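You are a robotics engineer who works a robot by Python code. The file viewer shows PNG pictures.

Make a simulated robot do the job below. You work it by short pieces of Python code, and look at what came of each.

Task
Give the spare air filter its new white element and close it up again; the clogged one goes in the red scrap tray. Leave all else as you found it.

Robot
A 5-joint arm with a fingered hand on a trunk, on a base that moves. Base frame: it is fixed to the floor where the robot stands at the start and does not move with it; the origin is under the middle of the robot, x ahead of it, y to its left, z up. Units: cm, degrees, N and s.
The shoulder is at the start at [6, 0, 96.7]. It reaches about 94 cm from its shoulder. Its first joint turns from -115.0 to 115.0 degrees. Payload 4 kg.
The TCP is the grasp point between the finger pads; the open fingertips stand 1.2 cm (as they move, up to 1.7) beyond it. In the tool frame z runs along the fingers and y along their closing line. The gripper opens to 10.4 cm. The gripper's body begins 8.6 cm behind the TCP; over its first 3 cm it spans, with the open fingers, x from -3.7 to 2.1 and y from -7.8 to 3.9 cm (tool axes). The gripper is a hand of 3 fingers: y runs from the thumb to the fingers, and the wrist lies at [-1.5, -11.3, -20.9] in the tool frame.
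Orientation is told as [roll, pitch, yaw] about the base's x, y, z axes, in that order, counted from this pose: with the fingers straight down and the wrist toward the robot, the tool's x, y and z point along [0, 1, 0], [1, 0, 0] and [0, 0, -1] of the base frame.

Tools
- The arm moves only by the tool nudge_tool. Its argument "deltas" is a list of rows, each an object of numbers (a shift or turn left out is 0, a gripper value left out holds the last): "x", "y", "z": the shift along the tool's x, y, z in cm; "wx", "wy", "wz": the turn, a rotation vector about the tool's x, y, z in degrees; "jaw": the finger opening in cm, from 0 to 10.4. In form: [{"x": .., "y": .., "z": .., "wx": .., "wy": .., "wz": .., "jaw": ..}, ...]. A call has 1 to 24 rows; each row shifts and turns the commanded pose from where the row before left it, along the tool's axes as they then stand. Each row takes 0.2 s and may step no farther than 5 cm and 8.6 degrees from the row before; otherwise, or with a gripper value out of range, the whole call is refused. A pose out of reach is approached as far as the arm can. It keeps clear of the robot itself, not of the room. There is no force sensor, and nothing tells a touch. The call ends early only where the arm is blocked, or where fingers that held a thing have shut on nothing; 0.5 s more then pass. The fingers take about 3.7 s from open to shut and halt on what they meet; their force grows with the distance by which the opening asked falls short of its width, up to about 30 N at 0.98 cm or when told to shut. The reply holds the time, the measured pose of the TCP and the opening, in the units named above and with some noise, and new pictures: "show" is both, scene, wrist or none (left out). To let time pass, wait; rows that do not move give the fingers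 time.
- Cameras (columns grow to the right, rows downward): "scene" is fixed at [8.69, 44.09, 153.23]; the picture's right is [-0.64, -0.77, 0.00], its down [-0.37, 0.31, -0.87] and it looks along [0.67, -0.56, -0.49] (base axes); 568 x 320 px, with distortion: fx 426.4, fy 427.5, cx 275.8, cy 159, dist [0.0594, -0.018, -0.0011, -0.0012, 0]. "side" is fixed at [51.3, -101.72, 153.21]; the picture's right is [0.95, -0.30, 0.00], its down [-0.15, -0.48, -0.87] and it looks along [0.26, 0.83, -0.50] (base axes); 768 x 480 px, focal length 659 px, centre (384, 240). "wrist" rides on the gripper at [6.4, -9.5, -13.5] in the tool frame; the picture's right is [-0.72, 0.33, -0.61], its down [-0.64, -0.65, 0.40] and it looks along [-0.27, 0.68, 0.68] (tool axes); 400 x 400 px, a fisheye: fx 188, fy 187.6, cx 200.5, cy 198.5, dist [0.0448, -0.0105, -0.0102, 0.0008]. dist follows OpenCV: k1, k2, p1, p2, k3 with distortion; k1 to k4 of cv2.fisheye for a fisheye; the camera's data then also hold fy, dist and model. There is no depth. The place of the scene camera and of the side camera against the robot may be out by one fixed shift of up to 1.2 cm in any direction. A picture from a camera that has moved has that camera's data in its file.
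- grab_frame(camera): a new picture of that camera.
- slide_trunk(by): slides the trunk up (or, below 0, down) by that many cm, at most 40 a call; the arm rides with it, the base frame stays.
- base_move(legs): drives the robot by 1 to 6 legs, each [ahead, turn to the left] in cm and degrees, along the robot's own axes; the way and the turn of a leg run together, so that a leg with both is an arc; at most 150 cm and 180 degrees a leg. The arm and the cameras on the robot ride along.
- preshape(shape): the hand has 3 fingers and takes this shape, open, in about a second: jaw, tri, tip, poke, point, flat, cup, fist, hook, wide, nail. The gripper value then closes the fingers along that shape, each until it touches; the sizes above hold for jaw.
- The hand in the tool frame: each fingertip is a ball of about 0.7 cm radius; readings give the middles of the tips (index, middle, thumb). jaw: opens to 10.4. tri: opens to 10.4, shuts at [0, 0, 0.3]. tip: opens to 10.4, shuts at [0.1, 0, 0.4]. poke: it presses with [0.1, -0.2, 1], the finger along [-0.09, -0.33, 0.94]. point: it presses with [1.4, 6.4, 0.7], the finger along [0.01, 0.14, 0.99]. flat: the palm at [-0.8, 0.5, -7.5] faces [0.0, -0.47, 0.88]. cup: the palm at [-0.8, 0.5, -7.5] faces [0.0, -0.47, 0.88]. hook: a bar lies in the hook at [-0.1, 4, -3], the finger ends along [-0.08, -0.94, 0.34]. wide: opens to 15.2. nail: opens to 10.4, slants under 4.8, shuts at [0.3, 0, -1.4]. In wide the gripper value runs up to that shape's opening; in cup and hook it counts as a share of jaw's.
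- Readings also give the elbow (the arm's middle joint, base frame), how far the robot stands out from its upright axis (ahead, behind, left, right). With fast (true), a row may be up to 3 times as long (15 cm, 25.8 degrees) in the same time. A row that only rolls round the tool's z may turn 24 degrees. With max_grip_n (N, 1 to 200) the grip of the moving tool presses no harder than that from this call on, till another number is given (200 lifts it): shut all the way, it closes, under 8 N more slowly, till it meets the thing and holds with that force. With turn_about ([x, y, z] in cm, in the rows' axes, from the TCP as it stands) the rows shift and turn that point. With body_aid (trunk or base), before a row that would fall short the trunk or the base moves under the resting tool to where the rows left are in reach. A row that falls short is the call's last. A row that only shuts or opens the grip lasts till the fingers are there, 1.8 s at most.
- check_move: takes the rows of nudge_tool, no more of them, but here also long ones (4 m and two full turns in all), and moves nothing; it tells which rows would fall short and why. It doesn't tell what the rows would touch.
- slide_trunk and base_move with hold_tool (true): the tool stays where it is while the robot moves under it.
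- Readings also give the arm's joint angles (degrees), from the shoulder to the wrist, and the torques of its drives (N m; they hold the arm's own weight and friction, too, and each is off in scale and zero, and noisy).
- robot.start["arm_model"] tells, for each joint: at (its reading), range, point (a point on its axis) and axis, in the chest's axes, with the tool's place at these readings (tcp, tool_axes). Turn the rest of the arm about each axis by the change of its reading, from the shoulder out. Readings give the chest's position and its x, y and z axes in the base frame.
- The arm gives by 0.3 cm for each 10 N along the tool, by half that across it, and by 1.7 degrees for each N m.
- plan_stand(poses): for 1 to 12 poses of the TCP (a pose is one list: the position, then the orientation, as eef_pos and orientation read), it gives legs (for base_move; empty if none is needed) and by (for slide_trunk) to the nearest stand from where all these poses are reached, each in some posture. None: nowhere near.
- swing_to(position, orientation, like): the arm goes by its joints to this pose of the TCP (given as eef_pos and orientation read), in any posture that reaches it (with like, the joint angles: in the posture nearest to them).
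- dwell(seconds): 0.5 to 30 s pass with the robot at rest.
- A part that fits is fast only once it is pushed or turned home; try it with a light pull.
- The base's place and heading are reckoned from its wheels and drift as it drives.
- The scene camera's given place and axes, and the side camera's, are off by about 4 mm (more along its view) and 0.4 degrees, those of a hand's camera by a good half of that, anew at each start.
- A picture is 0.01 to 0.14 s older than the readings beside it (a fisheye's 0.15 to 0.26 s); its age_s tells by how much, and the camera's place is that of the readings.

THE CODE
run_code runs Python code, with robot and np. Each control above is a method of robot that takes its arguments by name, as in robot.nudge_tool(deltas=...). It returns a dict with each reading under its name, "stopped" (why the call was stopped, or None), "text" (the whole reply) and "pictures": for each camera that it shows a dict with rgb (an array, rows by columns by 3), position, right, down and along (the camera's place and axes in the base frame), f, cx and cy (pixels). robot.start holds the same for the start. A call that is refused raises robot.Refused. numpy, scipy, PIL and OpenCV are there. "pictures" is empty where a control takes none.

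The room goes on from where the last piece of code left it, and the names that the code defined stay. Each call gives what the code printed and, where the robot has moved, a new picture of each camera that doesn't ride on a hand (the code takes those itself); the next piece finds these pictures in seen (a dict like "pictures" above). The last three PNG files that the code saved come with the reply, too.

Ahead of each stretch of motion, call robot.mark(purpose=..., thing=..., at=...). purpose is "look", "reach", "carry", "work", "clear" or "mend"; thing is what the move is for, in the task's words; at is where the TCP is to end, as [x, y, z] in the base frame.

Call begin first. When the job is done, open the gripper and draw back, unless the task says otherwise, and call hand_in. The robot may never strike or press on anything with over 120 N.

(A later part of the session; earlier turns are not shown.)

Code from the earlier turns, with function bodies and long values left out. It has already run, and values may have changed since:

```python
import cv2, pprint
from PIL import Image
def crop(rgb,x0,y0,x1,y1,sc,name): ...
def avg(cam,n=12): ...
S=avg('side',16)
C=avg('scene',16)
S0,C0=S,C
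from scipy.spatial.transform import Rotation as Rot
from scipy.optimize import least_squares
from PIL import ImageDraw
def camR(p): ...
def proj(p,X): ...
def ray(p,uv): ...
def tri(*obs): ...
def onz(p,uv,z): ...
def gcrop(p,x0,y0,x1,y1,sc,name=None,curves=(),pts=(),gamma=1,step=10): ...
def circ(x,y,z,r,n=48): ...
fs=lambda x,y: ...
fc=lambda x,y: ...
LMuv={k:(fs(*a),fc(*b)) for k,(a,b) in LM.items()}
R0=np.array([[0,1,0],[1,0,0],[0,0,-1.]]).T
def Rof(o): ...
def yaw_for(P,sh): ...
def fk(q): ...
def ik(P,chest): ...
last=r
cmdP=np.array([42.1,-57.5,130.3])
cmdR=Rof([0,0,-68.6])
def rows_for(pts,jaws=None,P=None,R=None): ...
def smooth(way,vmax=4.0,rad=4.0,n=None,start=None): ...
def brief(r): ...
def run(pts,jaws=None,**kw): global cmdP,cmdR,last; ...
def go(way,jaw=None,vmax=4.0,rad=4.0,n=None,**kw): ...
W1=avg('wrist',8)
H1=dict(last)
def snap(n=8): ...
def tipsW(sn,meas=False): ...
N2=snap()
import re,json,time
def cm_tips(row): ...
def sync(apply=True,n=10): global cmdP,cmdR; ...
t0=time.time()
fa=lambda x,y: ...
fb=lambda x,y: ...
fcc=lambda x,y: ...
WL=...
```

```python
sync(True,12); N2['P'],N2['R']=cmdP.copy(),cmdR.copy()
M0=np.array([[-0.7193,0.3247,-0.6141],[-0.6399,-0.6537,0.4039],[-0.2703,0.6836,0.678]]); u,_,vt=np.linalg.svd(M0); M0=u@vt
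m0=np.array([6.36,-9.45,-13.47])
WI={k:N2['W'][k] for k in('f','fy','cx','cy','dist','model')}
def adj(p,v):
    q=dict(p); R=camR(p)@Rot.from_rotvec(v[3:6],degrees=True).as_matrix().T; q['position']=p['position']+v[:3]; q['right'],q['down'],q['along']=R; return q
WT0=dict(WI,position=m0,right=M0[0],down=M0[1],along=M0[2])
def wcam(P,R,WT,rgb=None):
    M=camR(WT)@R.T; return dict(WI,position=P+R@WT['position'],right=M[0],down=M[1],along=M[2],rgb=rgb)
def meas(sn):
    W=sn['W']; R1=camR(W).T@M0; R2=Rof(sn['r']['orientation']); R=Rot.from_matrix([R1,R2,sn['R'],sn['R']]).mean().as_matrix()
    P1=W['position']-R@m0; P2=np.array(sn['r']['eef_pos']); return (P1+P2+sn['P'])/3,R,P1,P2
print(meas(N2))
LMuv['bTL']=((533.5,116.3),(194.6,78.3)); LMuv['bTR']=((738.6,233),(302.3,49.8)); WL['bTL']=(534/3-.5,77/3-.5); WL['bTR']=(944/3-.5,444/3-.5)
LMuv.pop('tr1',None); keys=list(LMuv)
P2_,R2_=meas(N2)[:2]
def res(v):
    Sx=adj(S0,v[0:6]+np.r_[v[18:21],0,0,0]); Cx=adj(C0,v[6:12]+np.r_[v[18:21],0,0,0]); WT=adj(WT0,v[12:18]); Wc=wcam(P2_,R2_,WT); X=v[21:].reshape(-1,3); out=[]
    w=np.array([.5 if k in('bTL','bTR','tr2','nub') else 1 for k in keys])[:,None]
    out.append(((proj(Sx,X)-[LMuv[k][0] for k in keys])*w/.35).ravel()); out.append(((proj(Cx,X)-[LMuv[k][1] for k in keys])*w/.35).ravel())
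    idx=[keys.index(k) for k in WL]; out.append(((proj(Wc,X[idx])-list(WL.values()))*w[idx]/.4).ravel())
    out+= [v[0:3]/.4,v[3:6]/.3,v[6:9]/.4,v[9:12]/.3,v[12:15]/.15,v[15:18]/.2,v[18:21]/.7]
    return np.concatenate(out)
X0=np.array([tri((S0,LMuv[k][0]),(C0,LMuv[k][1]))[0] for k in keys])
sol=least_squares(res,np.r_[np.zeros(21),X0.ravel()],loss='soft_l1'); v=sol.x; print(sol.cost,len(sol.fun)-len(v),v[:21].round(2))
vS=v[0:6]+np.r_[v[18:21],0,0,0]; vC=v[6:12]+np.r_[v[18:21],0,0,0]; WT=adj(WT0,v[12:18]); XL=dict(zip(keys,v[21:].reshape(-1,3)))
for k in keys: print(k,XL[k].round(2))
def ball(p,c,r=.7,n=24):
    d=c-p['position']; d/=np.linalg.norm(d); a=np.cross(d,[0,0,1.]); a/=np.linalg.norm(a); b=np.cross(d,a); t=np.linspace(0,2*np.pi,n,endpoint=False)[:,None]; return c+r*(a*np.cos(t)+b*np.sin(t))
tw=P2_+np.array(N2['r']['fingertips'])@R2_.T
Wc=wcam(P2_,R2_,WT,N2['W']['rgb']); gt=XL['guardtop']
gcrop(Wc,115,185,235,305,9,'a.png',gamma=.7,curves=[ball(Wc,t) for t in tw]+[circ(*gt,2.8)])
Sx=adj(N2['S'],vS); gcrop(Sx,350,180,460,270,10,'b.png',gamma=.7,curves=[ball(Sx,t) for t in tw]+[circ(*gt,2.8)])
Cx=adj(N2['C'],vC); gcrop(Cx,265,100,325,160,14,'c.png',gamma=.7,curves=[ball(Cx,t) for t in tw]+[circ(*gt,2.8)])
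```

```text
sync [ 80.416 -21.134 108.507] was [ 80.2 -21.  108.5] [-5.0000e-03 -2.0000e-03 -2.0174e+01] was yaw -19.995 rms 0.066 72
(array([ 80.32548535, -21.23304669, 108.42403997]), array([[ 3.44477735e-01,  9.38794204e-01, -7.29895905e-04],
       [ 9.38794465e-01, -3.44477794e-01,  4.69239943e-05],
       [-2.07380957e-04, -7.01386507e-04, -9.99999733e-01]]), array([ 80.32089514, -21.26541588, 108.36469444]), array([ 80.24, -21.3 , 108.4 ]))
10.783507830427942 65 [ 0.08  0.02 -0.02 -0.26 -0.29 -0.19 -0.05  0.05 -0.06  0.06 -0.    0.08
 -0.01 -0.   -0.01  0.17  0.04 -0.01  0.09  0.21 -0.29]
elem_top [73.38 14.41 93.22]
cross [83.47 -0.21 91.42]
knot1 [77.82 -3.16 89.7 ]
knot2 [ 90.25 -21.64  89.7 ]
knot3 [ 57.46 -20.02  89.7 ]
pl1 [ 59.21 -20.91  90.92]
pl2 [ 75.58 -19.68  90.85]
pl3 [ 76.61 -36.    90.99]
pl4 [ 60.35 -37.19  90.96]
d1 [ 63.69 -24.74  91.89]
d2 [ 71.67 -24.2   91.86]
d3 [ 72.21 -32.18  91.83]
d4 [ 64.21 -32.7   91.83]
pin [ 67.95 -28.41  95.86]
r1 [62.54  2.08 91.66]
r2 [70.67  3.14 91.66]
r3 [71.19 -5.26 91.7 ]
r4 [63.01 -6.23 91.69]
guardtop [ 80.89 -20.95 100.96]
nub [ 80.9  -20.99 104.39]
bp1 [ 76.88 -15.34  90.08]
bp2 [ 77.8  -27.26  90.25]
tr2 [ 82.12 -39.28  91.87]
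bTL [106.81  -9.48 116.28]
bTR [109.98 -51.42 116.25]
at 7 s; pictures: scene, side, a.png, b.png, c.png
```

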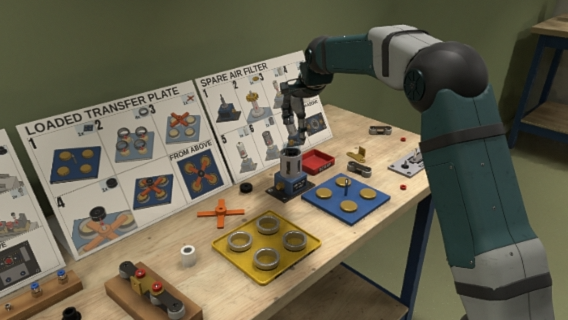

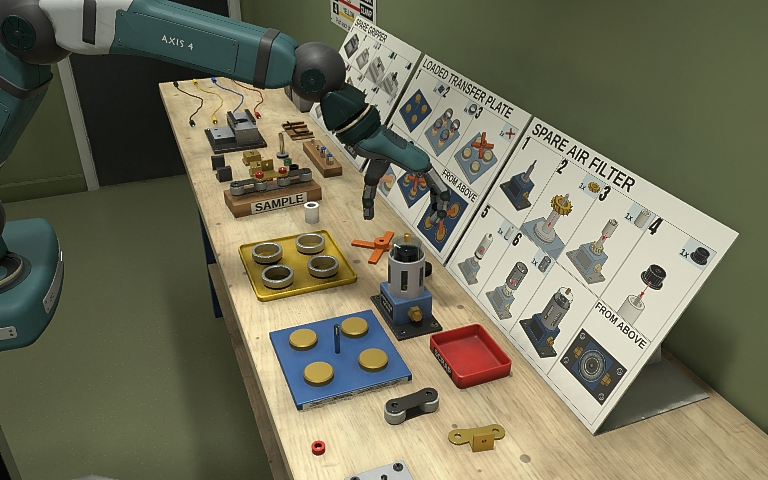

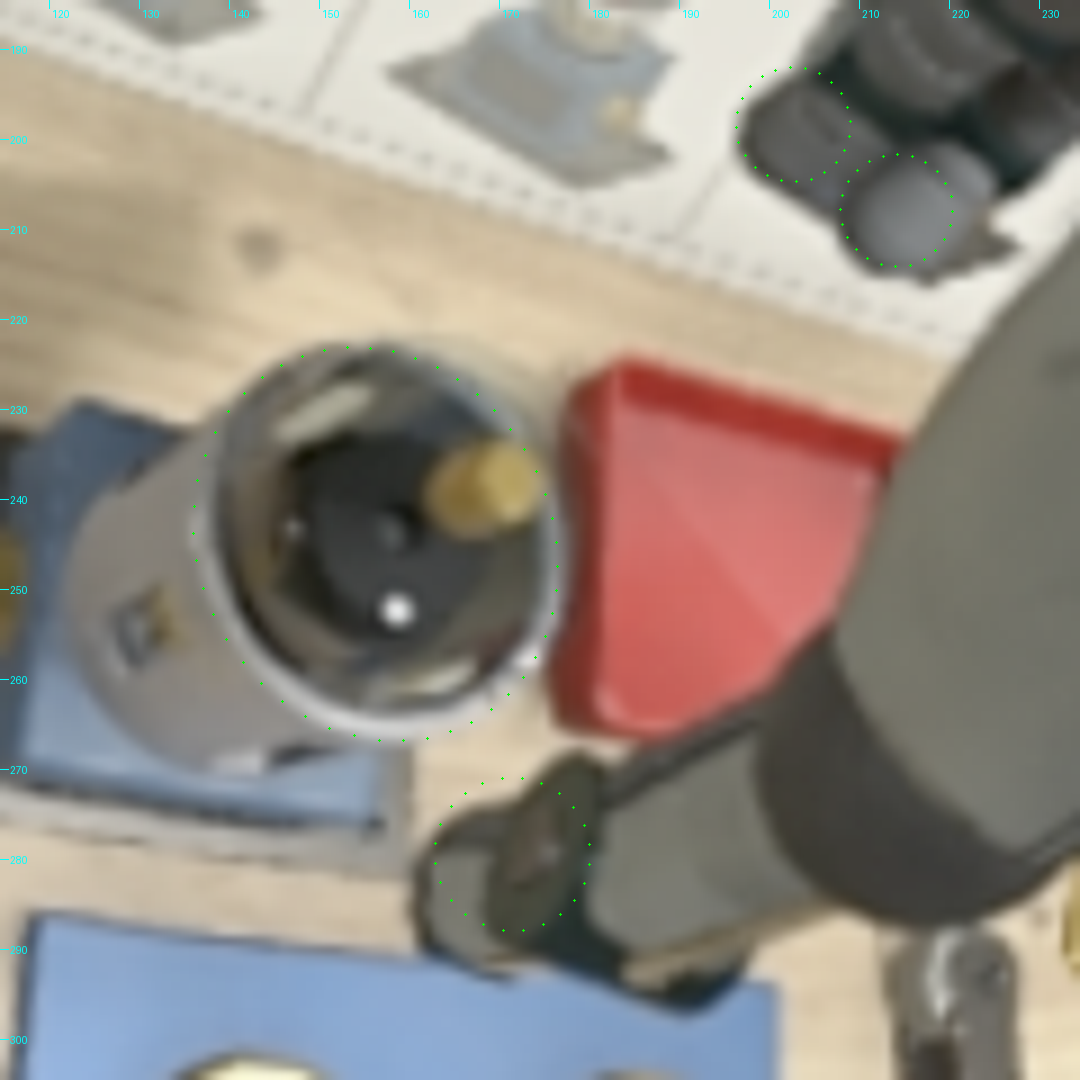

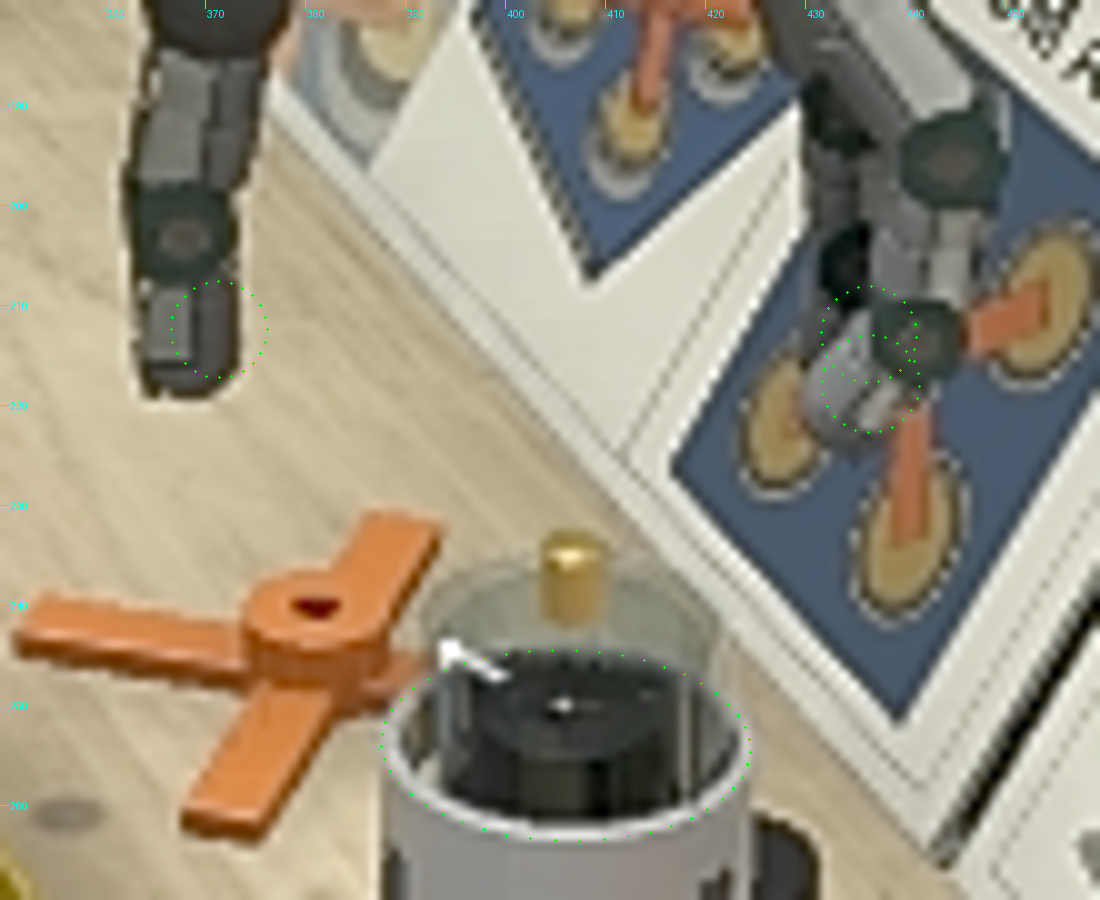

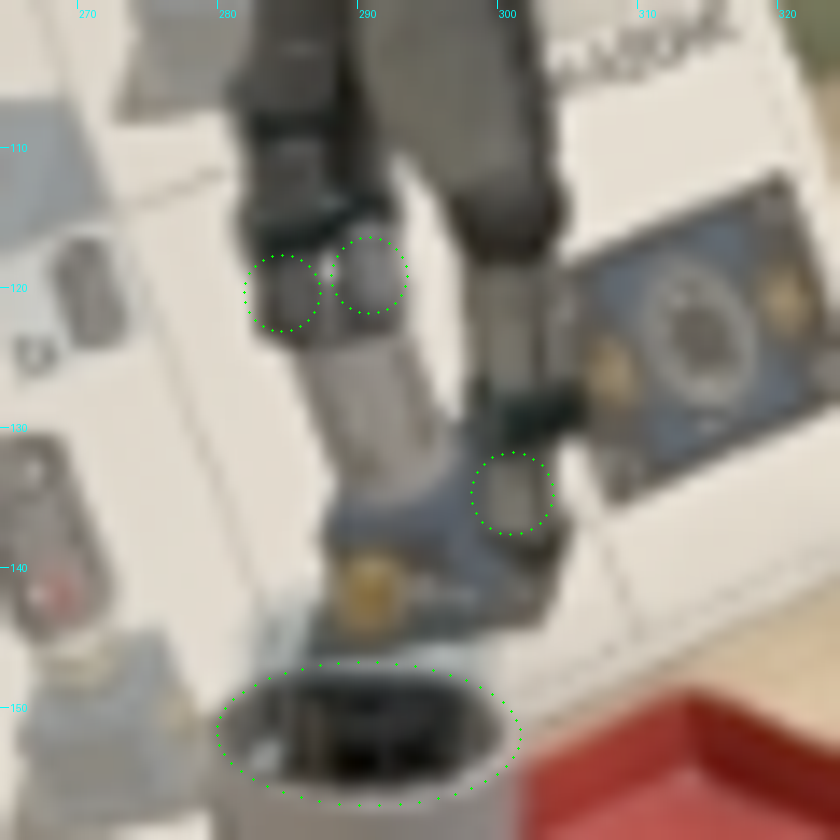

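```python
f1=lambda x,y:(x/9+115-.5,y/9+185-.5); f2=lambda x,y:(x/10+350-.5,y/10+180-.5); f3=lambda x,y:(x/14+265-.5,y/14+100-.5)
tw=P2_+(np.array(N2['r']['fingertips'])+[0,0,.1])@R2_.T
def res2(v):
    Sx=adj(S0,v[0:6]+np.r_[v[18:21],0,0,0]); Cx=adj(C0,v[6:12]+np.r_[v[18:21],0,0,0]); Wc=wcam(P2_,R2_,adj(WT0,v[12:18]))
    r=res(v); r[-9:-6]*=.6
    return np.r_[r,((proj(Wc,tw)-[f1(798,137),f1(900,218),f1(488,875)])/1.0).ravel(),((proj(Sx,tw[1:])-[f2(851,394),f2(191,350)])/.7).ravel(),((proj(Cx,tw)-[f3(291,310),f3(370,298),f3(528,525)])/.6).ravel()]
sol=least_squares(res2,v,loss='soft_l1'); v=sol.x; print(sol.cost,v[:21].round(2),sol.fun[-16:].round(1))
vS=v[0:6]+np.r_[v[18:21],0,0,0]; vC=v[6:12]+np.r_[v[18:21],0,0,0]; WT=adj(WT0,v[12:18]); XL=dict(zip(keys,v[21:].reshape(-1,3)))
for k in keys: print(k,XL[k].round(2))
Sx=adj(S0,vS); Cx=adj(C0,vC); Wc=wcam(P2_,R2_,WT,N2['W']['rgb'])
def topview(p,z,x0=52,x1=98,y0=-55,y1=25,sc=14):
    xs=np.arange(x1,x0,-1/sc); ys=np.arange(y1,y0,-1/sc); Y,X=np.meshgrid(ys,xs); uv=proj(p,np.c_[X.ravel(),Y.ravel(),np.full(X.size,z)]).astype(np.float32)
    im=Image.fromarray(cv2.remap(p['rgb'],uv[:,0].reshape(X.shape),uv[:,1].reshape(X.shape),cv2.INTER_CUBIC)); d=ImageDraw.Draw(im)
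    for x in range(55,x1,5):
        d.text((2,(x1-x)*sc),str(x),fill='cyan')
        for y in range(-50,y1,5): d.ellipse([(y1-y)*sc-1,(x1-x)*sc-1,(y1-y)*sc+1,(x1-x)*sc+1],fill='cyan'); d.text(((y1-y)*sc,2),str(y),fill='cyan')
    return im
topview(Wc,89.7).save('a.png'); topview(Sx,89.7).save('b.png')
```

```text
18.302420164168964 [ 0.12  0.08 -0.02 -0.24 -0.17 -0.19 -0.   -0.03 -0.04  0.06  0.04  0.06
 -0.01  0.22 -0.08  0.15  0.05 -0.01  0.42  0.16 -0.2 ] [-2.1  0.6 -1.9  1.2  0.7  0.2  0.2  0.4  1.4 -0.9 -0.3 -0.2  0.7 -0.8
 -1.  -1.6]
elem_top [73.62 14.32 93.38]
cross [83.68 -0.3  91.55]
knot1 [78.04 -3.25 89.85]
knot2 [ 90.45 -21.69  89.82]
knot3 [ 57.71 -20.06  89.87]
pl1 [ 59.46 -20.95  91.08]
pl2 [ 75.8  -19.73  91.  ]
pl3 [ 76.84 -36.03  91.12]
pl4 [ 60.6 -37.2  91.1]
d1 [ 63.93 -24.77  92.04]
d2 [ 71.9  -24.24  92.  ]
d3 [ 72.44 -32.21  91.97]
d4 [ 64.45 -32.72  91.97]
pin [ 68.19 -28.44  96.  ]
r1 [62.79  2.01 91.83]
r2 [70.9   3.07 91.82]
r3 [71.42 -5.34 91.86]
r4 [63.26 -6.29 91.85]
guardtop [ 81.12 -21.   101.08]
nub [ 81.12 -21.05 104.5 ]
bp1 [ 77.1  -15.4   90.23]
bp2 [ 78.02 -27.3   90.39]
tr2 [ 82.34 -39.32  92.  ]
bTL [107.04  -9.56 116.34]
bTR [110.18 -51.48 116.31]
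at 7 s; pictures: a.png, b.png
```

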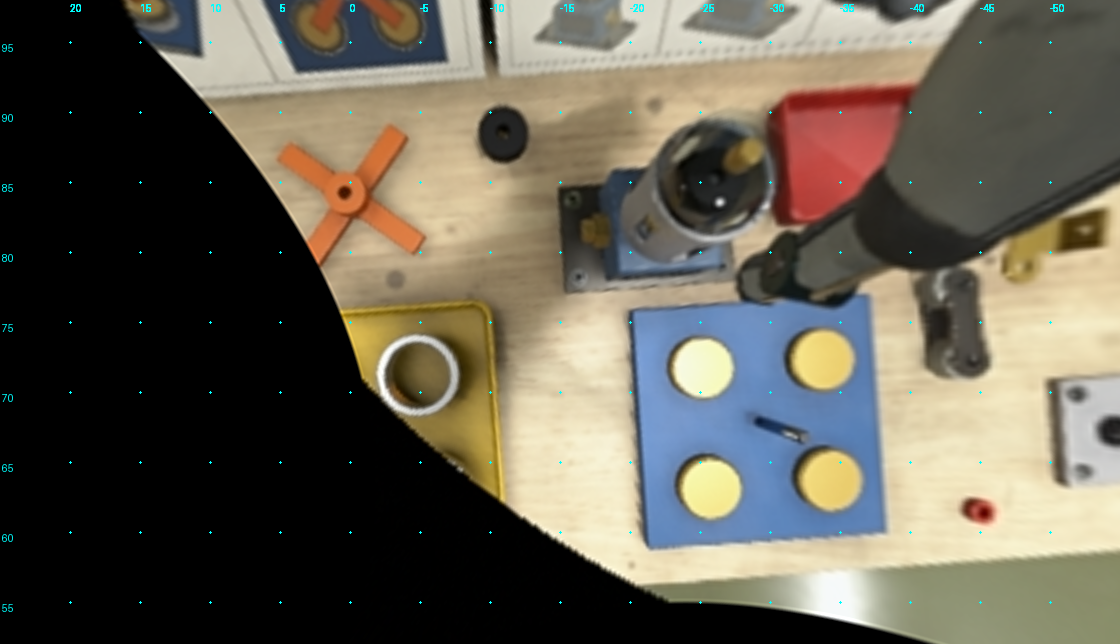

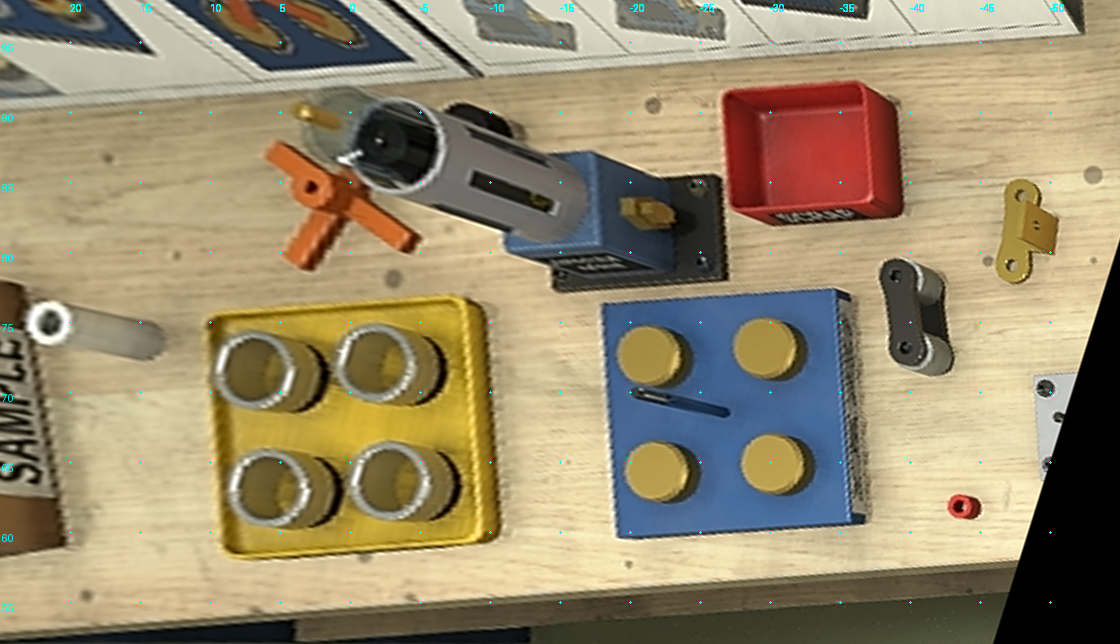

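```python
SH=np.array([18.2,-0.05])
def tcp_for(c,z,off=(-0.15,0)):
    P=np.array([c[0],c[1],z],float)
    for i in range(3): P=np.array([c[0],c[1],z])-Rof([0,0,yaw_for(P,SH)])@[off[0],off[1],0]
    return P
print(yaw_for(cmdP,SH))
AX=np.array([81.15,-21.02]); TZ=89.85
Pg=tcp_for(AX,100.3)
robot.mark(purpose='reach',thing='grey guard of the spare air filter',at=Pg.tolist())
r=go([Pg+[0,0,4],Pg],vmax=2,rad=2)
def cams(sn):
    P,R=meas(sn)[:2]; return adj(sn['S'],vS),adj(sn['C'],vC),wcam(P,R,WT,sn['W']['rgb'])
def look(sn,c,curves=(),half=6.5,tips=True,gamma=.75,px=900,names='abc'):
    P,R=meas(sn)[:2]; tw=P+np.array(sn['r']['fingertips'])@R.T; ims=[]
    for p in cams(sn):
        u,v_=proj(p,c)[0]; h=int(half*p['f']/np.linalg.norm(np.array(c)-p['position'])); H,W=p['rgb'].shape[:2]
        x0=int(np.clip(u-h,0,W-2*h)); y0=int(np.clip(v_-h,0,H-2*h)); sc=max(1,px//(2*h))
        ims.append(gcrop(p,x0,y0,x0+2*h,y0+2*h,sc,None,curves=list(curves)+([ball(p,t) for t in tw] if tips else []),gamma=gamma)); print('crop',x0,y0,sc)
    for im,n in zip(ims,names): im.save(n+'.png')
N3=snap(); print([np.round(a,2) for a in meas(N3)[2:]])
look(N3,[*AX,100.5],[circ(*AX,101.08,2.8)])
```

```text
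-20.029003732331553
t 8.9 stop None pos [81.11, -20.82, 100.16] cmd [ 81.2  -20.88 100.3 ] ori [0.0, 0.1, -19.7] open 8.11 
  tips [[0.62, 4.71, 0.41], [-1.1, 4.69, 0.31], [0.0, -4.79, 0.29]] 
  q [19.7, 32.7, 0.0, 83.0, 0.0, 27.4, 0.0] tq [0.72, -15.98, -0.08, -8.05, -0.08, -0.76, -0.09] chest [12.26, -0.08, 106.69]
[array([ 81.25, -20.85, 100.16]), array([ 81.11, -20.82, 100.16])]
crop 364 215 10
crop 265 128 18
crop 126 166 6
at 9 s; pictures: scene, side, a.png, b.png, c.png
```

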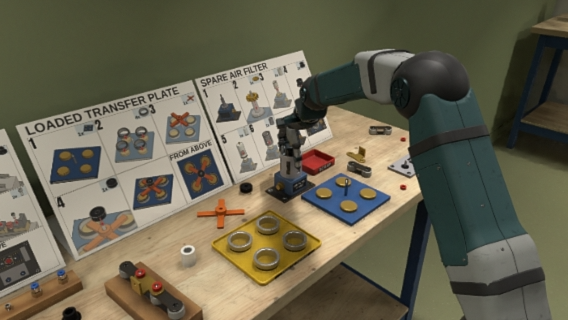

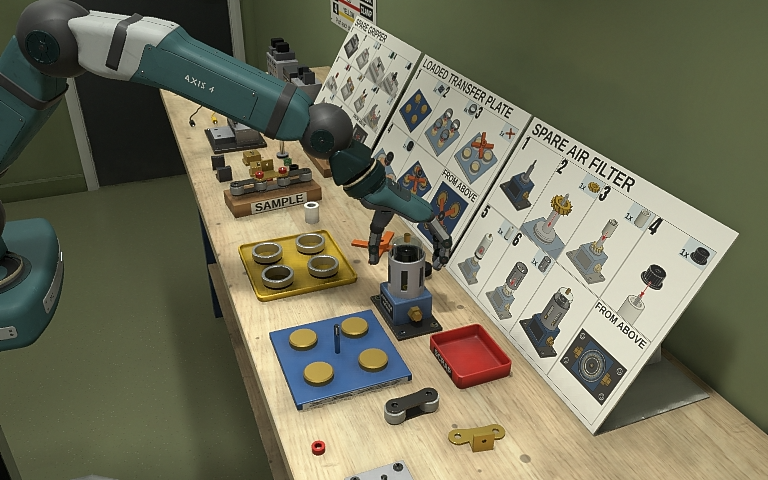

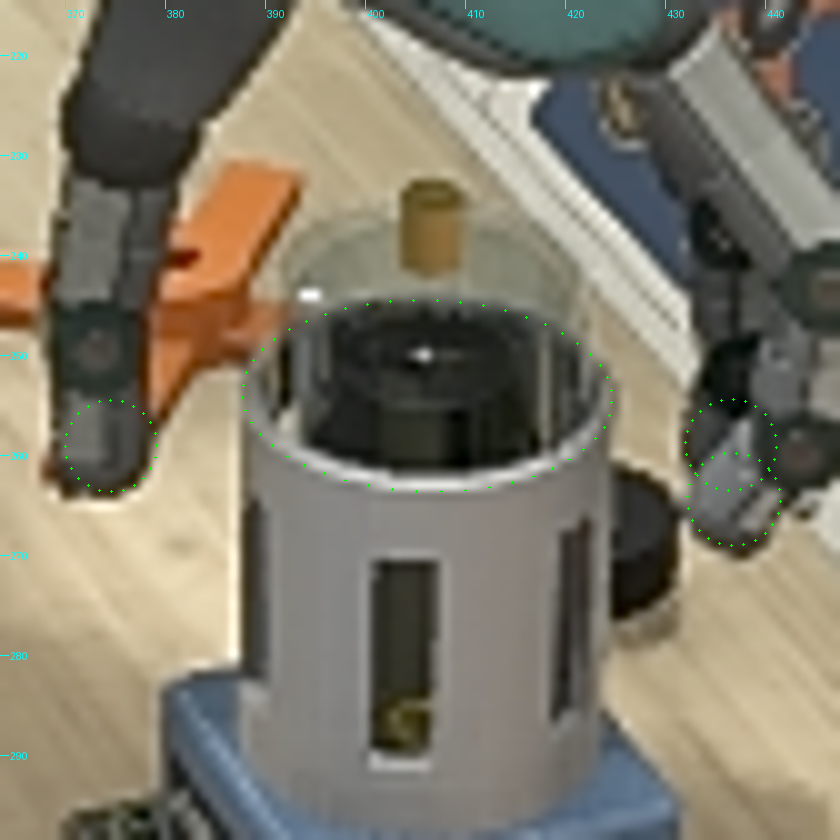

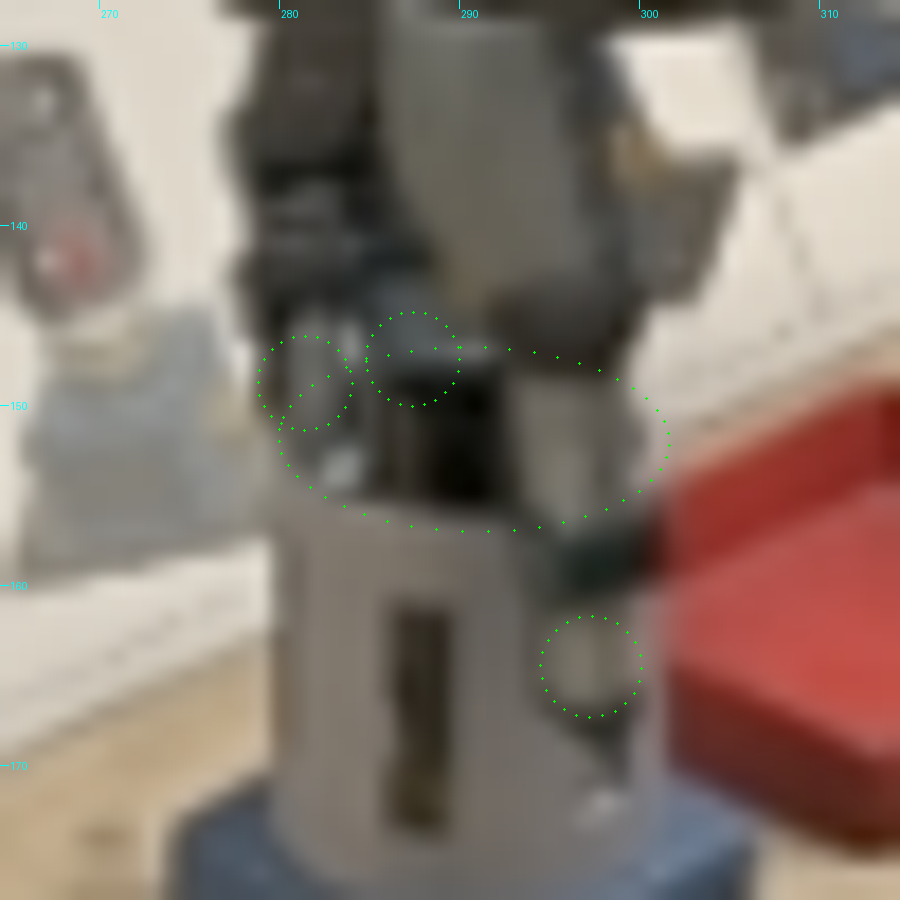

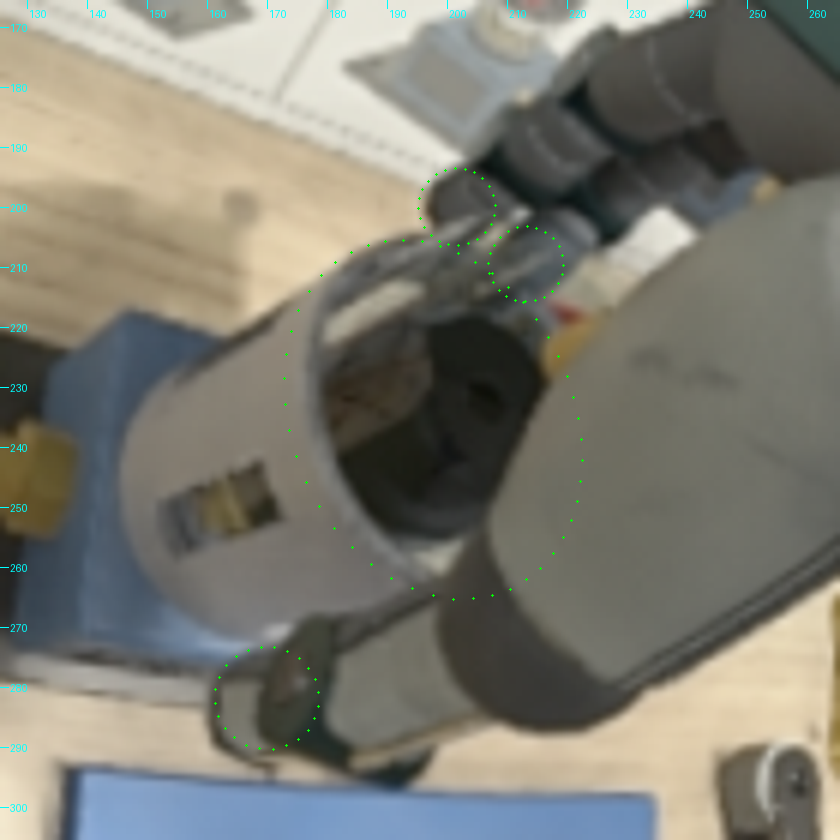

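```python
Sx=adj(S0,vS); Cx=adj(C0,vC)
b1=onz(Sx,(445,268),TZ+.1); b2=onz(Sx,(594.3,435.2),TZ+.1); B=np.array([b1,b2,XL['bTL'],XL['bTR']]); nB=np.linalg.svd(B-B.mean(0))[2][2]; print(B.round(2),nB,(B-B.mean(0))@nB)
PLN={'t':(np.array([0,0,TZ]),np.array([0,0,1.])),'b':(B.mean(0),nB)}
def onpl(p,uv,pl):
    d=ray(p,uv); return p['position']+d*((pl[0]-p['position'])@pl[1])/(d@pl[1])
def patch(p,X,n,half,N):
    a=np.cross(n,[0,1,0.]); a/=np.linalg.norm(a); b=np.cross(n,a); g=np.linspace(-half,half,N); A,Bb=np.meshgrid(g,g)
    uv=proj(p,X+A.reshape(-1,1)*a+Bb.reshape(-1,1)*b).astype(np.float32)
    if 'g' not in p: p['g']=p['rgb'].astype(np.float32)@np.float32([.45,.45,.1])
    return cv2.remap(p['g'],uv[:,0].reshape(N,N),uv[:,1].reshape(N,N),cv2.INTER_CUBIC),a,b,g[1]-g[0]
def track(p0,p1,X,n,half=1.8,sr=.9):
    st=.09; k=int(half/st); m=int(sr/st)
    T,a,b,_=patch(p0,X,n,k*st,2*k+1); I=patch(p1,X,n,(k+m)*st,2*(k+m)+1)[0]
    c=cv2.matchTemplate(cv2.GaussianBlur(I,(0,0),1),cv2.GaussianBlur(T,(0,0),1),cv2.TM_CCOEFF_NORMED); j,i=np.unravel_index(c.argmax(),c.shape)
    if min(i,j)==0 or max(i,j)==2*m: return None,0
    w=c[j-1:j+2,i-1:i+2].astype(float); g=np.array([w[1,2]-w[1,0],w[2,1]-w[0,1]])/2; hxy=(w[2,2]+w[0,0]-w[0,2]-w[2,0])/4
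    Hh=np.array([[w[1,2]+w[1,0]-2*w[1,1],hxy],[hxy,w[2,1]+w[0,1]-2*w[1,1]]])
    if np.linalg.eigvalsh(Hh).max()>-1e-4: return None,0
    d=np.clip(-np.linalg.solve(Hh,g),-1,1)
    return proj(p1,X+(i+d[0]-m)*st*a+(j+d[1]-m)*st*b)[0],float(c.max())
W2=cams(N2)[2]; W3=cams(N3)[2]
FE=[]
for q in [(305,135),(225,172),(283,218),(340,182),(432,110),(182,398),(160,340),(238,373),(135,425),(208,455),(135,282),(298,347),(238,507),(90,452),(150,262),(230,292),(305,322),(515,155),(560,125),(640,180),(700,230),(780,305),(545,258),(495,292),(545,330),(665,257),(672,360),(635,420),(390,368),(432,442),(412,490),(350,527),(415,555),(490,425),(543,443),(572,512),(552,548),(490,578),(545,600),(630,495),(745,327),(778,348),(785,425),(365,35)]:
    FE.append((onpl(W2,(q[0]/3-.5,q[1]/3-.5),PLN['b']),nB,'b'))
ez=np.array([0,0,1.])
for k in ['knot1','knot2','cross','d1','d2','d3','d4','pl1','pl2','pl4','r3','bp1']: FE.append((onz(W2,WL[k],XL[k][2]),ez,k))
for q,z in [((88,199.5),91.5),((50,183.5),90.4),((38.5,228.5),90.4),((105,234),90.35),((57,265),90.6),((225.5,361),90.8),((225,317),92)]: FE.append((onz(W2,q,z),ez,'o'))
TR=[]
for X,n,k in FE:
    o=[track(W2,p,X,n,half=2.4 if k[0] in 'dr' else 1.8) for p in (W3,Sx,Cx)]; TR.append(o)
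    print(k,X.round(1),[(None if uv is None else (uv-proj(p,X)[0]).round(1).tolist(),round(c,2)) for (uv,c),p in zip(o,(W3,Sx,Cx))])
gcrop(W3,0,0,400,400,3,'a.png',pts=[f[0] for f in FE],step=20)
gcrop(W3,140,195,230,285,12,'b.png',gamma=.6)
```

```text
[[ 92.43 -10.39  89.95]
 [ 95.56 -52.57  89.95]
 [107.04  -9.56 116.34]
 [110.18 -51.48 116.31]] [ 0.87174436  0.06520235 -0.48560316] [ 0.01023682 -0.01024266 -0.01029961  0.01030545]
b [102.4  -1.4 109.1] [(None, 0), ([0.0, -0.1], 0.98), ([-0.0, 0.2], 0.99)]
b [100.6   1.5 106.3] [([3.4, -0.8], 0.15), ([-0.2, -0.2], 0.97), ([0.1, 0.1], 0.97)]
b [100.4  -2.8 105.3] [([1.5, -1.5], 0.99), ([-0.3, -0.2], 0.98), ([0.2, 0.1], 0.97)]
b [101.9  -4.5 107.8] [([1.7, -1.4], 0.99), ([-0.1, -0.1], 0.98), ([-0.0, 0.1], 0.98)]
b [104.7  -6.4 112.6] [([1.6, -0.5], 0.33), ([0.2, 0.1], 0.97), ([-0.2, 0.3], 0.98)]
b [94.9 -1.7 95.7] [([0.9, -1.4], 0.99), ([-0.6, -0.8], 0.97), ([0.6, -0.4], 0.99)]
b [96.   0.8 98. ] [([0.8, -1.6], 0.99), ([-0.6, -0.7], 0.96), ([0.5, -0.4], 0.99)]
b [96.4 -4.3 97.9] [([1.3, -1.4], 0.98), ([-0.6, -0.8], 0.97), ([0.4, -0.3], 0.98)]
b [93.5  0.6 93.4] [([0.5, -1.3], 0.99), ([-0.7, -1.0], 0.96), ([0.6, -0.6], 0.98)]
b [93.9 -4.4 93.3] [([1.0, -1.2], 0.98), ([-0.7, -1.1], 0.95), ([0.6, -0.5], 0.98)]
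b [ 97.    3.6 100.1] [([1.3, -0.8], 0.65), ([-0.4, -0.4], 0.98), ([0.5, -0.1], 0.99)]
b [ 97.8  -6.8 100.2] [([1.5, -1.5], 0.99), ([-0.6, -0.5], 0.98), ([0.3, -0.1], 0.99)]
b [92.9 -7.2 91.2] [([1.0, -1.0], 1.0), ([-0.8, -1.3], 0.98), ([0.5, -0.7], 0.99)]
b [92.   3.2 91.1] [([0.3, -1.2], 1.0), ([-0.6, -1.0], 0.98), ([0.8, -0.8], 1.0)]
b [ 97.7   3.2 101.2] [(None, 0), ([-0.4, -0.4], 0.97), ([0.4, -0.1], 0.98)]
b [ 98.1  -2.  101.3] [([1.2, -1.6], 0.99), ([-0.4, -0.4], 0.98), ([0.4, -0.1], 0.98)]
b [ 98.5  -6.6 101.4] [([1.5, -1.5], 0.98), ([-0.6, -0.4], 0.96), ([0.3, -0.1], 0.97)]
b [105.1 -11.3 112.6] [([1.5, -0.7], 0.96), ([0.0, 0.1], 0.97), ([-0.2, 0.4], 0.98)]
b [106.5 -12.3 115. ] [([1.8, -0.7], 0.47), ([0.3, 0.1], 0.97), ([-0.3, 0.3], 0.95)]
b [106.9 -17.6 115. ] [([1.6, -0.8], 0.98), ([0.3, 0.2], 0.97), ([-0.2, 0.3], 0.95)]
b [107.2 -22.2 114.8] [([1.6, -0.6], 0.98), ([0.2, 0.3], 0.92), ([-0.2, 0.3], 0.95)]
b [107.6 -29.6 114.6] [([1.5, -0.6], 0.99), ([0.2, 0.3], 0.91), ([-0.2, 0.3], 0.96)]
b [103.5 -15.9 109.1] [([1.9, -1.0], 1.0), ([-0.2, 0.0], 0.99), ([-0.0, 0.3], 0.99)]
b [102.  -14.7 106.5] [([2.1, -1.3], 0.99), ([-0.3, -0.3], 0.98), ([0.2, -0.1], 0.98)]
b [102.  -18.2 106.1] [([2.0, -1.0], 1.0), ([-0.4, -0.2], 0.99), ([-0.0, 0.2], 0.99)]
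b [105.8 -21.5 112.6] [([1.7, -0.7], 0.99), ([0.0, 0.1], 0.95), ([-0.2, 0.4], 0.97)]
b [103.8 -25.7 108.4] [([1.8, -0.8], 1.0), ([-0.5, -0.1], 0.95), ([-0.1, 0.2], 0.98)]
b [101.7 -26.1 104.5] [([1.9, -0.9], 0.99), ([-0.8, -0.3], 0.94), ([-0.0, 0.1], 0.98)]
b [ 98.7 -11.9 101. ] [([1.8, -1.3], 0.98), ([-0.8, -0.5], 0.96), ([0.2, -0.0], 0.98)]
b [ 97.6 -16.   98.5] [([1.8, -1.0], 0.98), ([-1.0, -0.8], 0.96), ([0.3, -0.2], 0.98)]
b [ 96.1 -16.4  95.7] [([1.6, -1.0], 0.99), ([-1.1, -1.1], 0.97), ([0.3, -0.3], 0.98)]
b [ 94.1 -14.   92.4] [([1.4, -1.0], 0.99), ([-1.1, -1.3], 0.99), ([0.4, -0.5], 1.0)]
b [ 94.3 -18.6  92.2] [([1.8, -0.6], 0.99), ([-1.2, -1.4], 0.98), ([0.3, -0.5], 1.0)]
b [ 99.  -18.5 100.6] [([1.9, -1.0], 0.99), ([-1.0, -0.7], 0.96), ([0.2, 0.0], 0.97)]
b [ 99.4 -21.9 101. ] [([2.0, -0.9], 1.0), ([-1.0, -0.7], 0.94), ([0.1, 0.0], 0.98)]
b [ 98.2 -26.2  98.3] [([2.0, -0.8], 0.99), ([-1.4, -1.1], 0.96), ([0.1, 0.0], 0.99)]
b [ 96.8 -26.4  95.8] [([1.9, -0.5], 0.99), ([-1.5, -1.2], 0.93), ([0.2, -0.2], 0.99)]
b [ 94.8 -23.8  92.5] [([1.8, -0.6], 1.0), ([-1.6, -1.6], 0.98), ([0.2, -0.4], 1.0)]
b [ 95.1 -28.3  92.4] [(None, 0), ([-1.7, -1.7], 0.95), ([-0.0, -0.5], 0.72)]
b [ 99.8 -29.  100.7] [([1.9, -0.6], 0.99), ([-1.4, -0.7], 0.94), ([0.0, 0.0], 0.99)]
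b [106.2 -28.5 112.3] [([1.6, -0.6], 1.0), ([-0.2, 0.2], 0.95), ([-0.1, 0.3], 0.99)]
b [106.6 -31.4 112.6] [([1.5, -0.6], 0.99), ([-0.1, 0.3], 0.93), ([-0.1, 0.4], 0.98)]
b [105.1 -35.8 109.3] [([1.6, -0.6], 0.99), ([-0.8, 0.1], 0.95), ([-0.1, 0.3], 0.98)]
b [105.4  -0.8 114.5] [(None, 0), ([0.4, -0.0], 0.95), ([-0.4, 0.3], 0.96)]
knot1 [78.  -3.2 89.8] [([3.5, 1.5], 0.88), ([-1.1, 0.3], 0.63), ([0.1, 0.1], 0.81)]
knot2 [ 90.5 -21.7  89.8] [([2.8, 0.0], 0.75), ([-0.0, 0.4], 0.63), (None, 0)]
cross [83.7 -0.3 91.6] [([1.5, -0.5], 0.5), ([-0.1, 0.0], 0.74), (None, 0)]
d1 [ 64.  -24.7  92. ] [([2.1, 0.4], 0.93), ([0.0, -0.6], 0.86), ([-0.2, 0.0], 0.85)]
d2 [ 71.9 -24.2  92. ] [([2.0, 0.6], 0.99), ([-0.3, -0.7], 0.85), ([-0.1, 0.1], 0.85)]
d3 [ 72.5 -32.2  92. ] [([1.9, 0.4], 0.98), ([-0.4, -0.9], 0.86), ([-0.3, 0.1], 0.72)]
d4 [ 64.5 -32.7  92. ] [([2.0, 0.7], 0.97), ([-0.0, -1.4], 0.9), ([-0.3, -0.1], 0.87)]
pl1 [ 59.4 -21.   91.1] [(None, 0), ([-0.5, 1.8], 0.95), ([0.7, 2.7], 0.95)]
pl2 [ 75.8 -19.7  91. ] [([1.1, 0.6], 0.95), ([-1.5, 1.7], 0.83), (None, 0)]
pl4 [ 60.5 -37.2  91.1] [([1.9, 0.2], 0.99), (None, 0), ([1.7, 1.0], 0.96)]
r3 [71.4 -5.4 91.9] [([0.8, 0.8], 0.35), ([-0.3, -0.2], 0.76), ([0.3, -0.3], 0.42)]
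bp1 [ 77.1 -15.4  90.2] [(None, 0), (None, 0), (None, 0)]
o [ 87.9 -11.   91.5] [([1.0, -0.9], 0.98), ([1.8, -0.5], 0.57), ([-0.6, -0.4], 0.79)]
o [88.3 -3.6 90.4] [([0.7, -0.2], 0.98), (None, 0), ([-1.1, 1.7], 0.71)]
o [80.4 -5.  90.4] [([0.5, 0.2], 0.92), ([0.3, 1.2], 0.73), ([-1.8, 1.5], 0.65)]
o [ 83.6 -15.7  90.4] [([1.3, -0.4], 0.98), (None, 0), ([-0.5, 0.8], 0.94)]
o [76.2 -9.7 90.6] [([0.8, 0.8], 0.94), ([-0.2, 0.5], 0.73), ([-2.9, 1.0], 0.78)]
o [ 61.9 -43.9  90.8] [([1.2, 0.0], 0.97), (None, 0), ([2.1, 1.3], 0.8)]
o [ 72.3 -41.9  92. ] [([2.3, 0.2], 0.98), ([-3.6, 4.5], 0.52), ([-0.1, -0.3], 0.93)]
at 9 s; pictures: a.png, b.png
```

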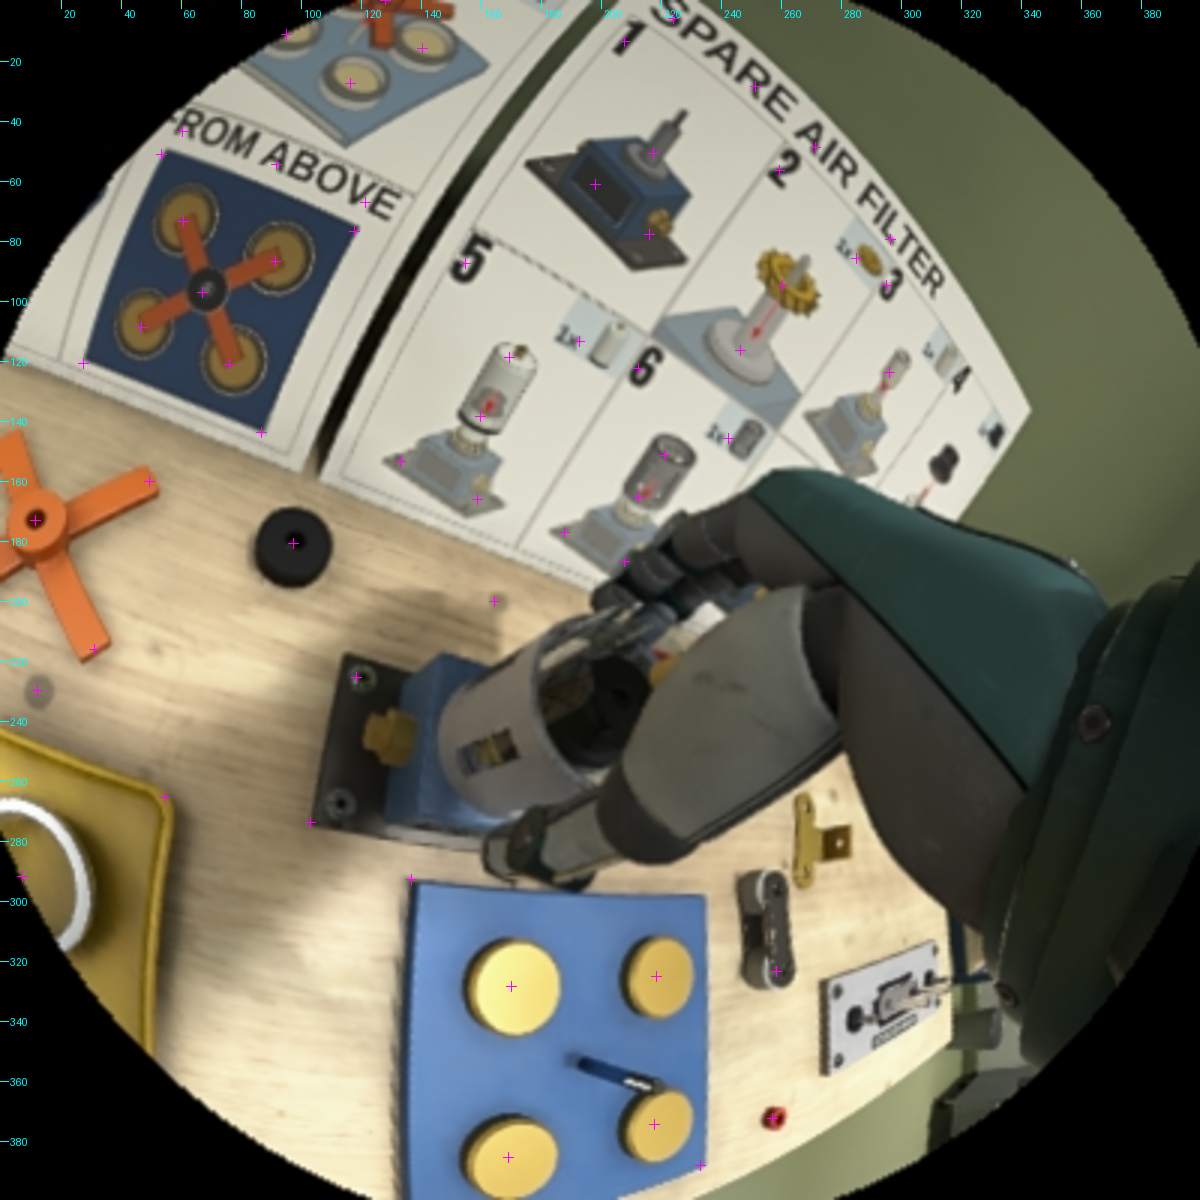

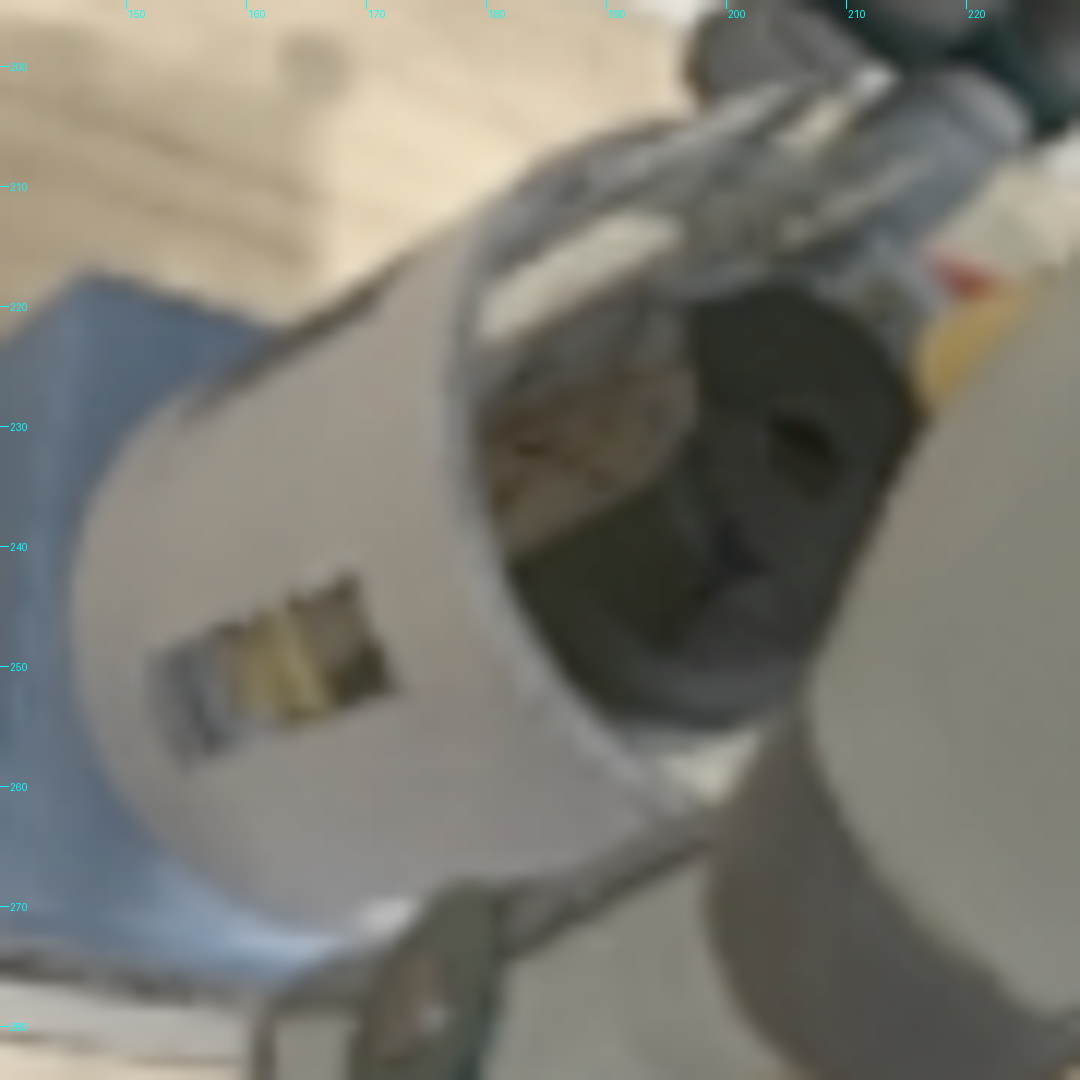

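```python
def pose_adj(P,R,w): return P+w[:3], Rot.from_rotvec(w[3:6],degrees=True).as_matrix()@R
bidx=[i for i,f in enumerate(FE) if f[2]=='b']
SN=[N2,N3]; PR=[meas(s)[:2] for s in SN]
# observations: (cam, point index, uv, sigma)
PTS=[XL[k] for k in keys]+[FE[i][0] for i in bidx]; nk=len(keys); OB=[]
for j,k in enumerate(keys):
    sg=2 if k in('bTL','bTR','tr2','nub') else 1
    OB+=[('S',j,LMuv[k][0],.35*sg),('C',j,LMuv[k][1],.35*sg)]
    if k in WL: OB.append((0,j,WL[k],.4*sg))
for i,f in enumerate(FE):
    if f[2] in('d2','d3','d4','pl4'): OB.append((1,keys.index(f[2]),TR[i][0][0],.4))
OB+=[(1,keys.index('knot2'),(315/12+139.5,65/12+194.5),.4),(1,keys.index('knot1'),(38/3-.5,692/3-.5),.5),(1,keys.index('cross'),(36/3-.5,519/3-.5),.5)]
for j,i in enumerate(bidx):
    OB.append((0,nk+j,proj(W2,FE[i][0])[0],.1))
    for c,(uv,sc) in zip((1,'S','C'),TR[i]):
        if uv is not None and sc>.9: OB.append((c,nk+j,uv,.1))
TIPOBS=[('S',0,[1,2],[f2(851,394),f2(191,350)],.7),('C',0,[0,1,2],[f3(291,310),f3(370,298),f3(528,525)],.6),(0,0,[0,1,2],[f1(798,137),f1(900,218),f1(488,875)],1.0),
 ('S',1,[1,2],[(364+73.3-.5,215+50.8-.5),(364+10.0-.5,215+45.3-.5)],.7)]
def BA(v0=None):
    ns=len(SN); G={}
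    for c,j,uv,sg in OB: G.setdefault(c,[]).append((j,uv[0],uv[1],sg))
    G={c:np.array(g) for c,g in G.items()}
    def unpack(v):
        cam={'S':adj(S0,v[0:6]+np.r_[v[18:21],0,0,0]),'C':adj(C0,v[6:12]+np.r_[v[18:21],0,0,0])}; WT=adj(WT0,v[12:18]); po=[]
        for i in range(ns): po.append(pose_adj(*PR[i],v[21+6*i:27+6*i])); cam[i]=wcam(*po[i],WT)
        return cam,WT,po,v[21+6*ns:].reshape(-1,3)
    def f(v):
        cam,WT,po,X=unpack(v); out=[]
        for c,g in G.items(): out.append(((proj(cam[c],X[g[:,0].astype(int)])-g[:,1:3])/g[:,3:4]).ravel())
        for c,i,ii,uv,sg in TIPOBS: out.append(((proj(cam[c],po[i][0]+(np.array(SN[i]['r']['fingertips'])[ii]+[0,0,.1])@po[i][1].T)-uv)/sg).ravel())
        for grp in (['knot1','knot2','knot3'],['d1','d2','d3','d4'],['r1','r2','r3','r4']):
            z=X[[keys.index(k) for k in grp],2]; out.append((z-z.mean())/.03)
        out+=[v[0:3]/.4,v[3:6]/.3,v[6:9]/.4,v[9:12]/.3,v[12:15]/.2,v[15:18]/.2,v[18:21]/.7]
        for i in range(ns): out+=[v[21+6*i:24+6*i]/.1,v[24+6*i:27+6*i]/.15]
        return np.concatenate(out)
    sol=least_squares(f,np.r_[np.zeros(21+6*ns),np.ravel(PTS)],loss='soft_l1'); v=sol.x
    print('cost',sol.cost,'dof',len(sol.fun)-len(v)); print(v[:21].round(2)); print(v[21:21+6*ns].reshape(-1,6).round(3))
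    return v,unpack(v)
v,(cam,WTn,po,X)=BA()
for k in ['elem_top','knot1','knot2','knot3','guardtop','nub']: print(k,X[keys.index(k)].round(2))
print([p[0].round(2) for p in po],[s['P'].round(2) for s in SN])
Bp=X[nk:]; n_=np.linalg.svd(Bp-Bp.mean(0))[2][2]; print(n_,((Bp-Bp.mean(0))@n_).round(2))
```

```text
cost 45.16763389077552 dof 312
[ 0.22  0.2   0.14 -0.32 -0.15 -0.21 -0.09 -0.15 -0.23  0.1  -0.18  0.05
 -0.03  0.27 -0.    0.16  0.07  0.03  0.35  0.12 -0.21]
[[-0.015 -0.055  0.147 -0.008  0.02  -0.007]
 [ 0.008  0.052 -0.128  0.066  0.018 -0.028]]
elem_top [73.65 14.19 93.44]
knot1 [78.05 -3.34 89.93]
knot2 [ 90.45 -21.78  89.93]
knot3 [ 57.73 -20.11  89.93]
guardtop [ 81.12 -21.08 101.17]
nub [ 81.12 -21.13 104.59]
[array([ 80.31, -21.29, 108.57]), array([ 81.19, -20.8 , 100.08])] [array([ 80.42, -21.13, 108.51]), array([ 81.2 , -20.88, 100.3 ])]
[ 0.86443542  0.06273739 -0.49881402] [ 0.01  0.   -0.    0.01  0.01 -0.01 -0.02 -0.01 -0.01 -0.    0.01  0.
  0.01  0.01 -0.    0.   -0.01  0.01 -0.   -0.01 -0.   -0.    0.   -0.02
  0.01  0.   -0.    0.02 -0.01 -0.01 -0.    0.    0.01 -0.01 -0.01 -0.01
  0.01  0.    0.03 -0.01 -0.01  0.   -0.    0.02]
at 9 s; pictures: none, as the robot has not moved
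```

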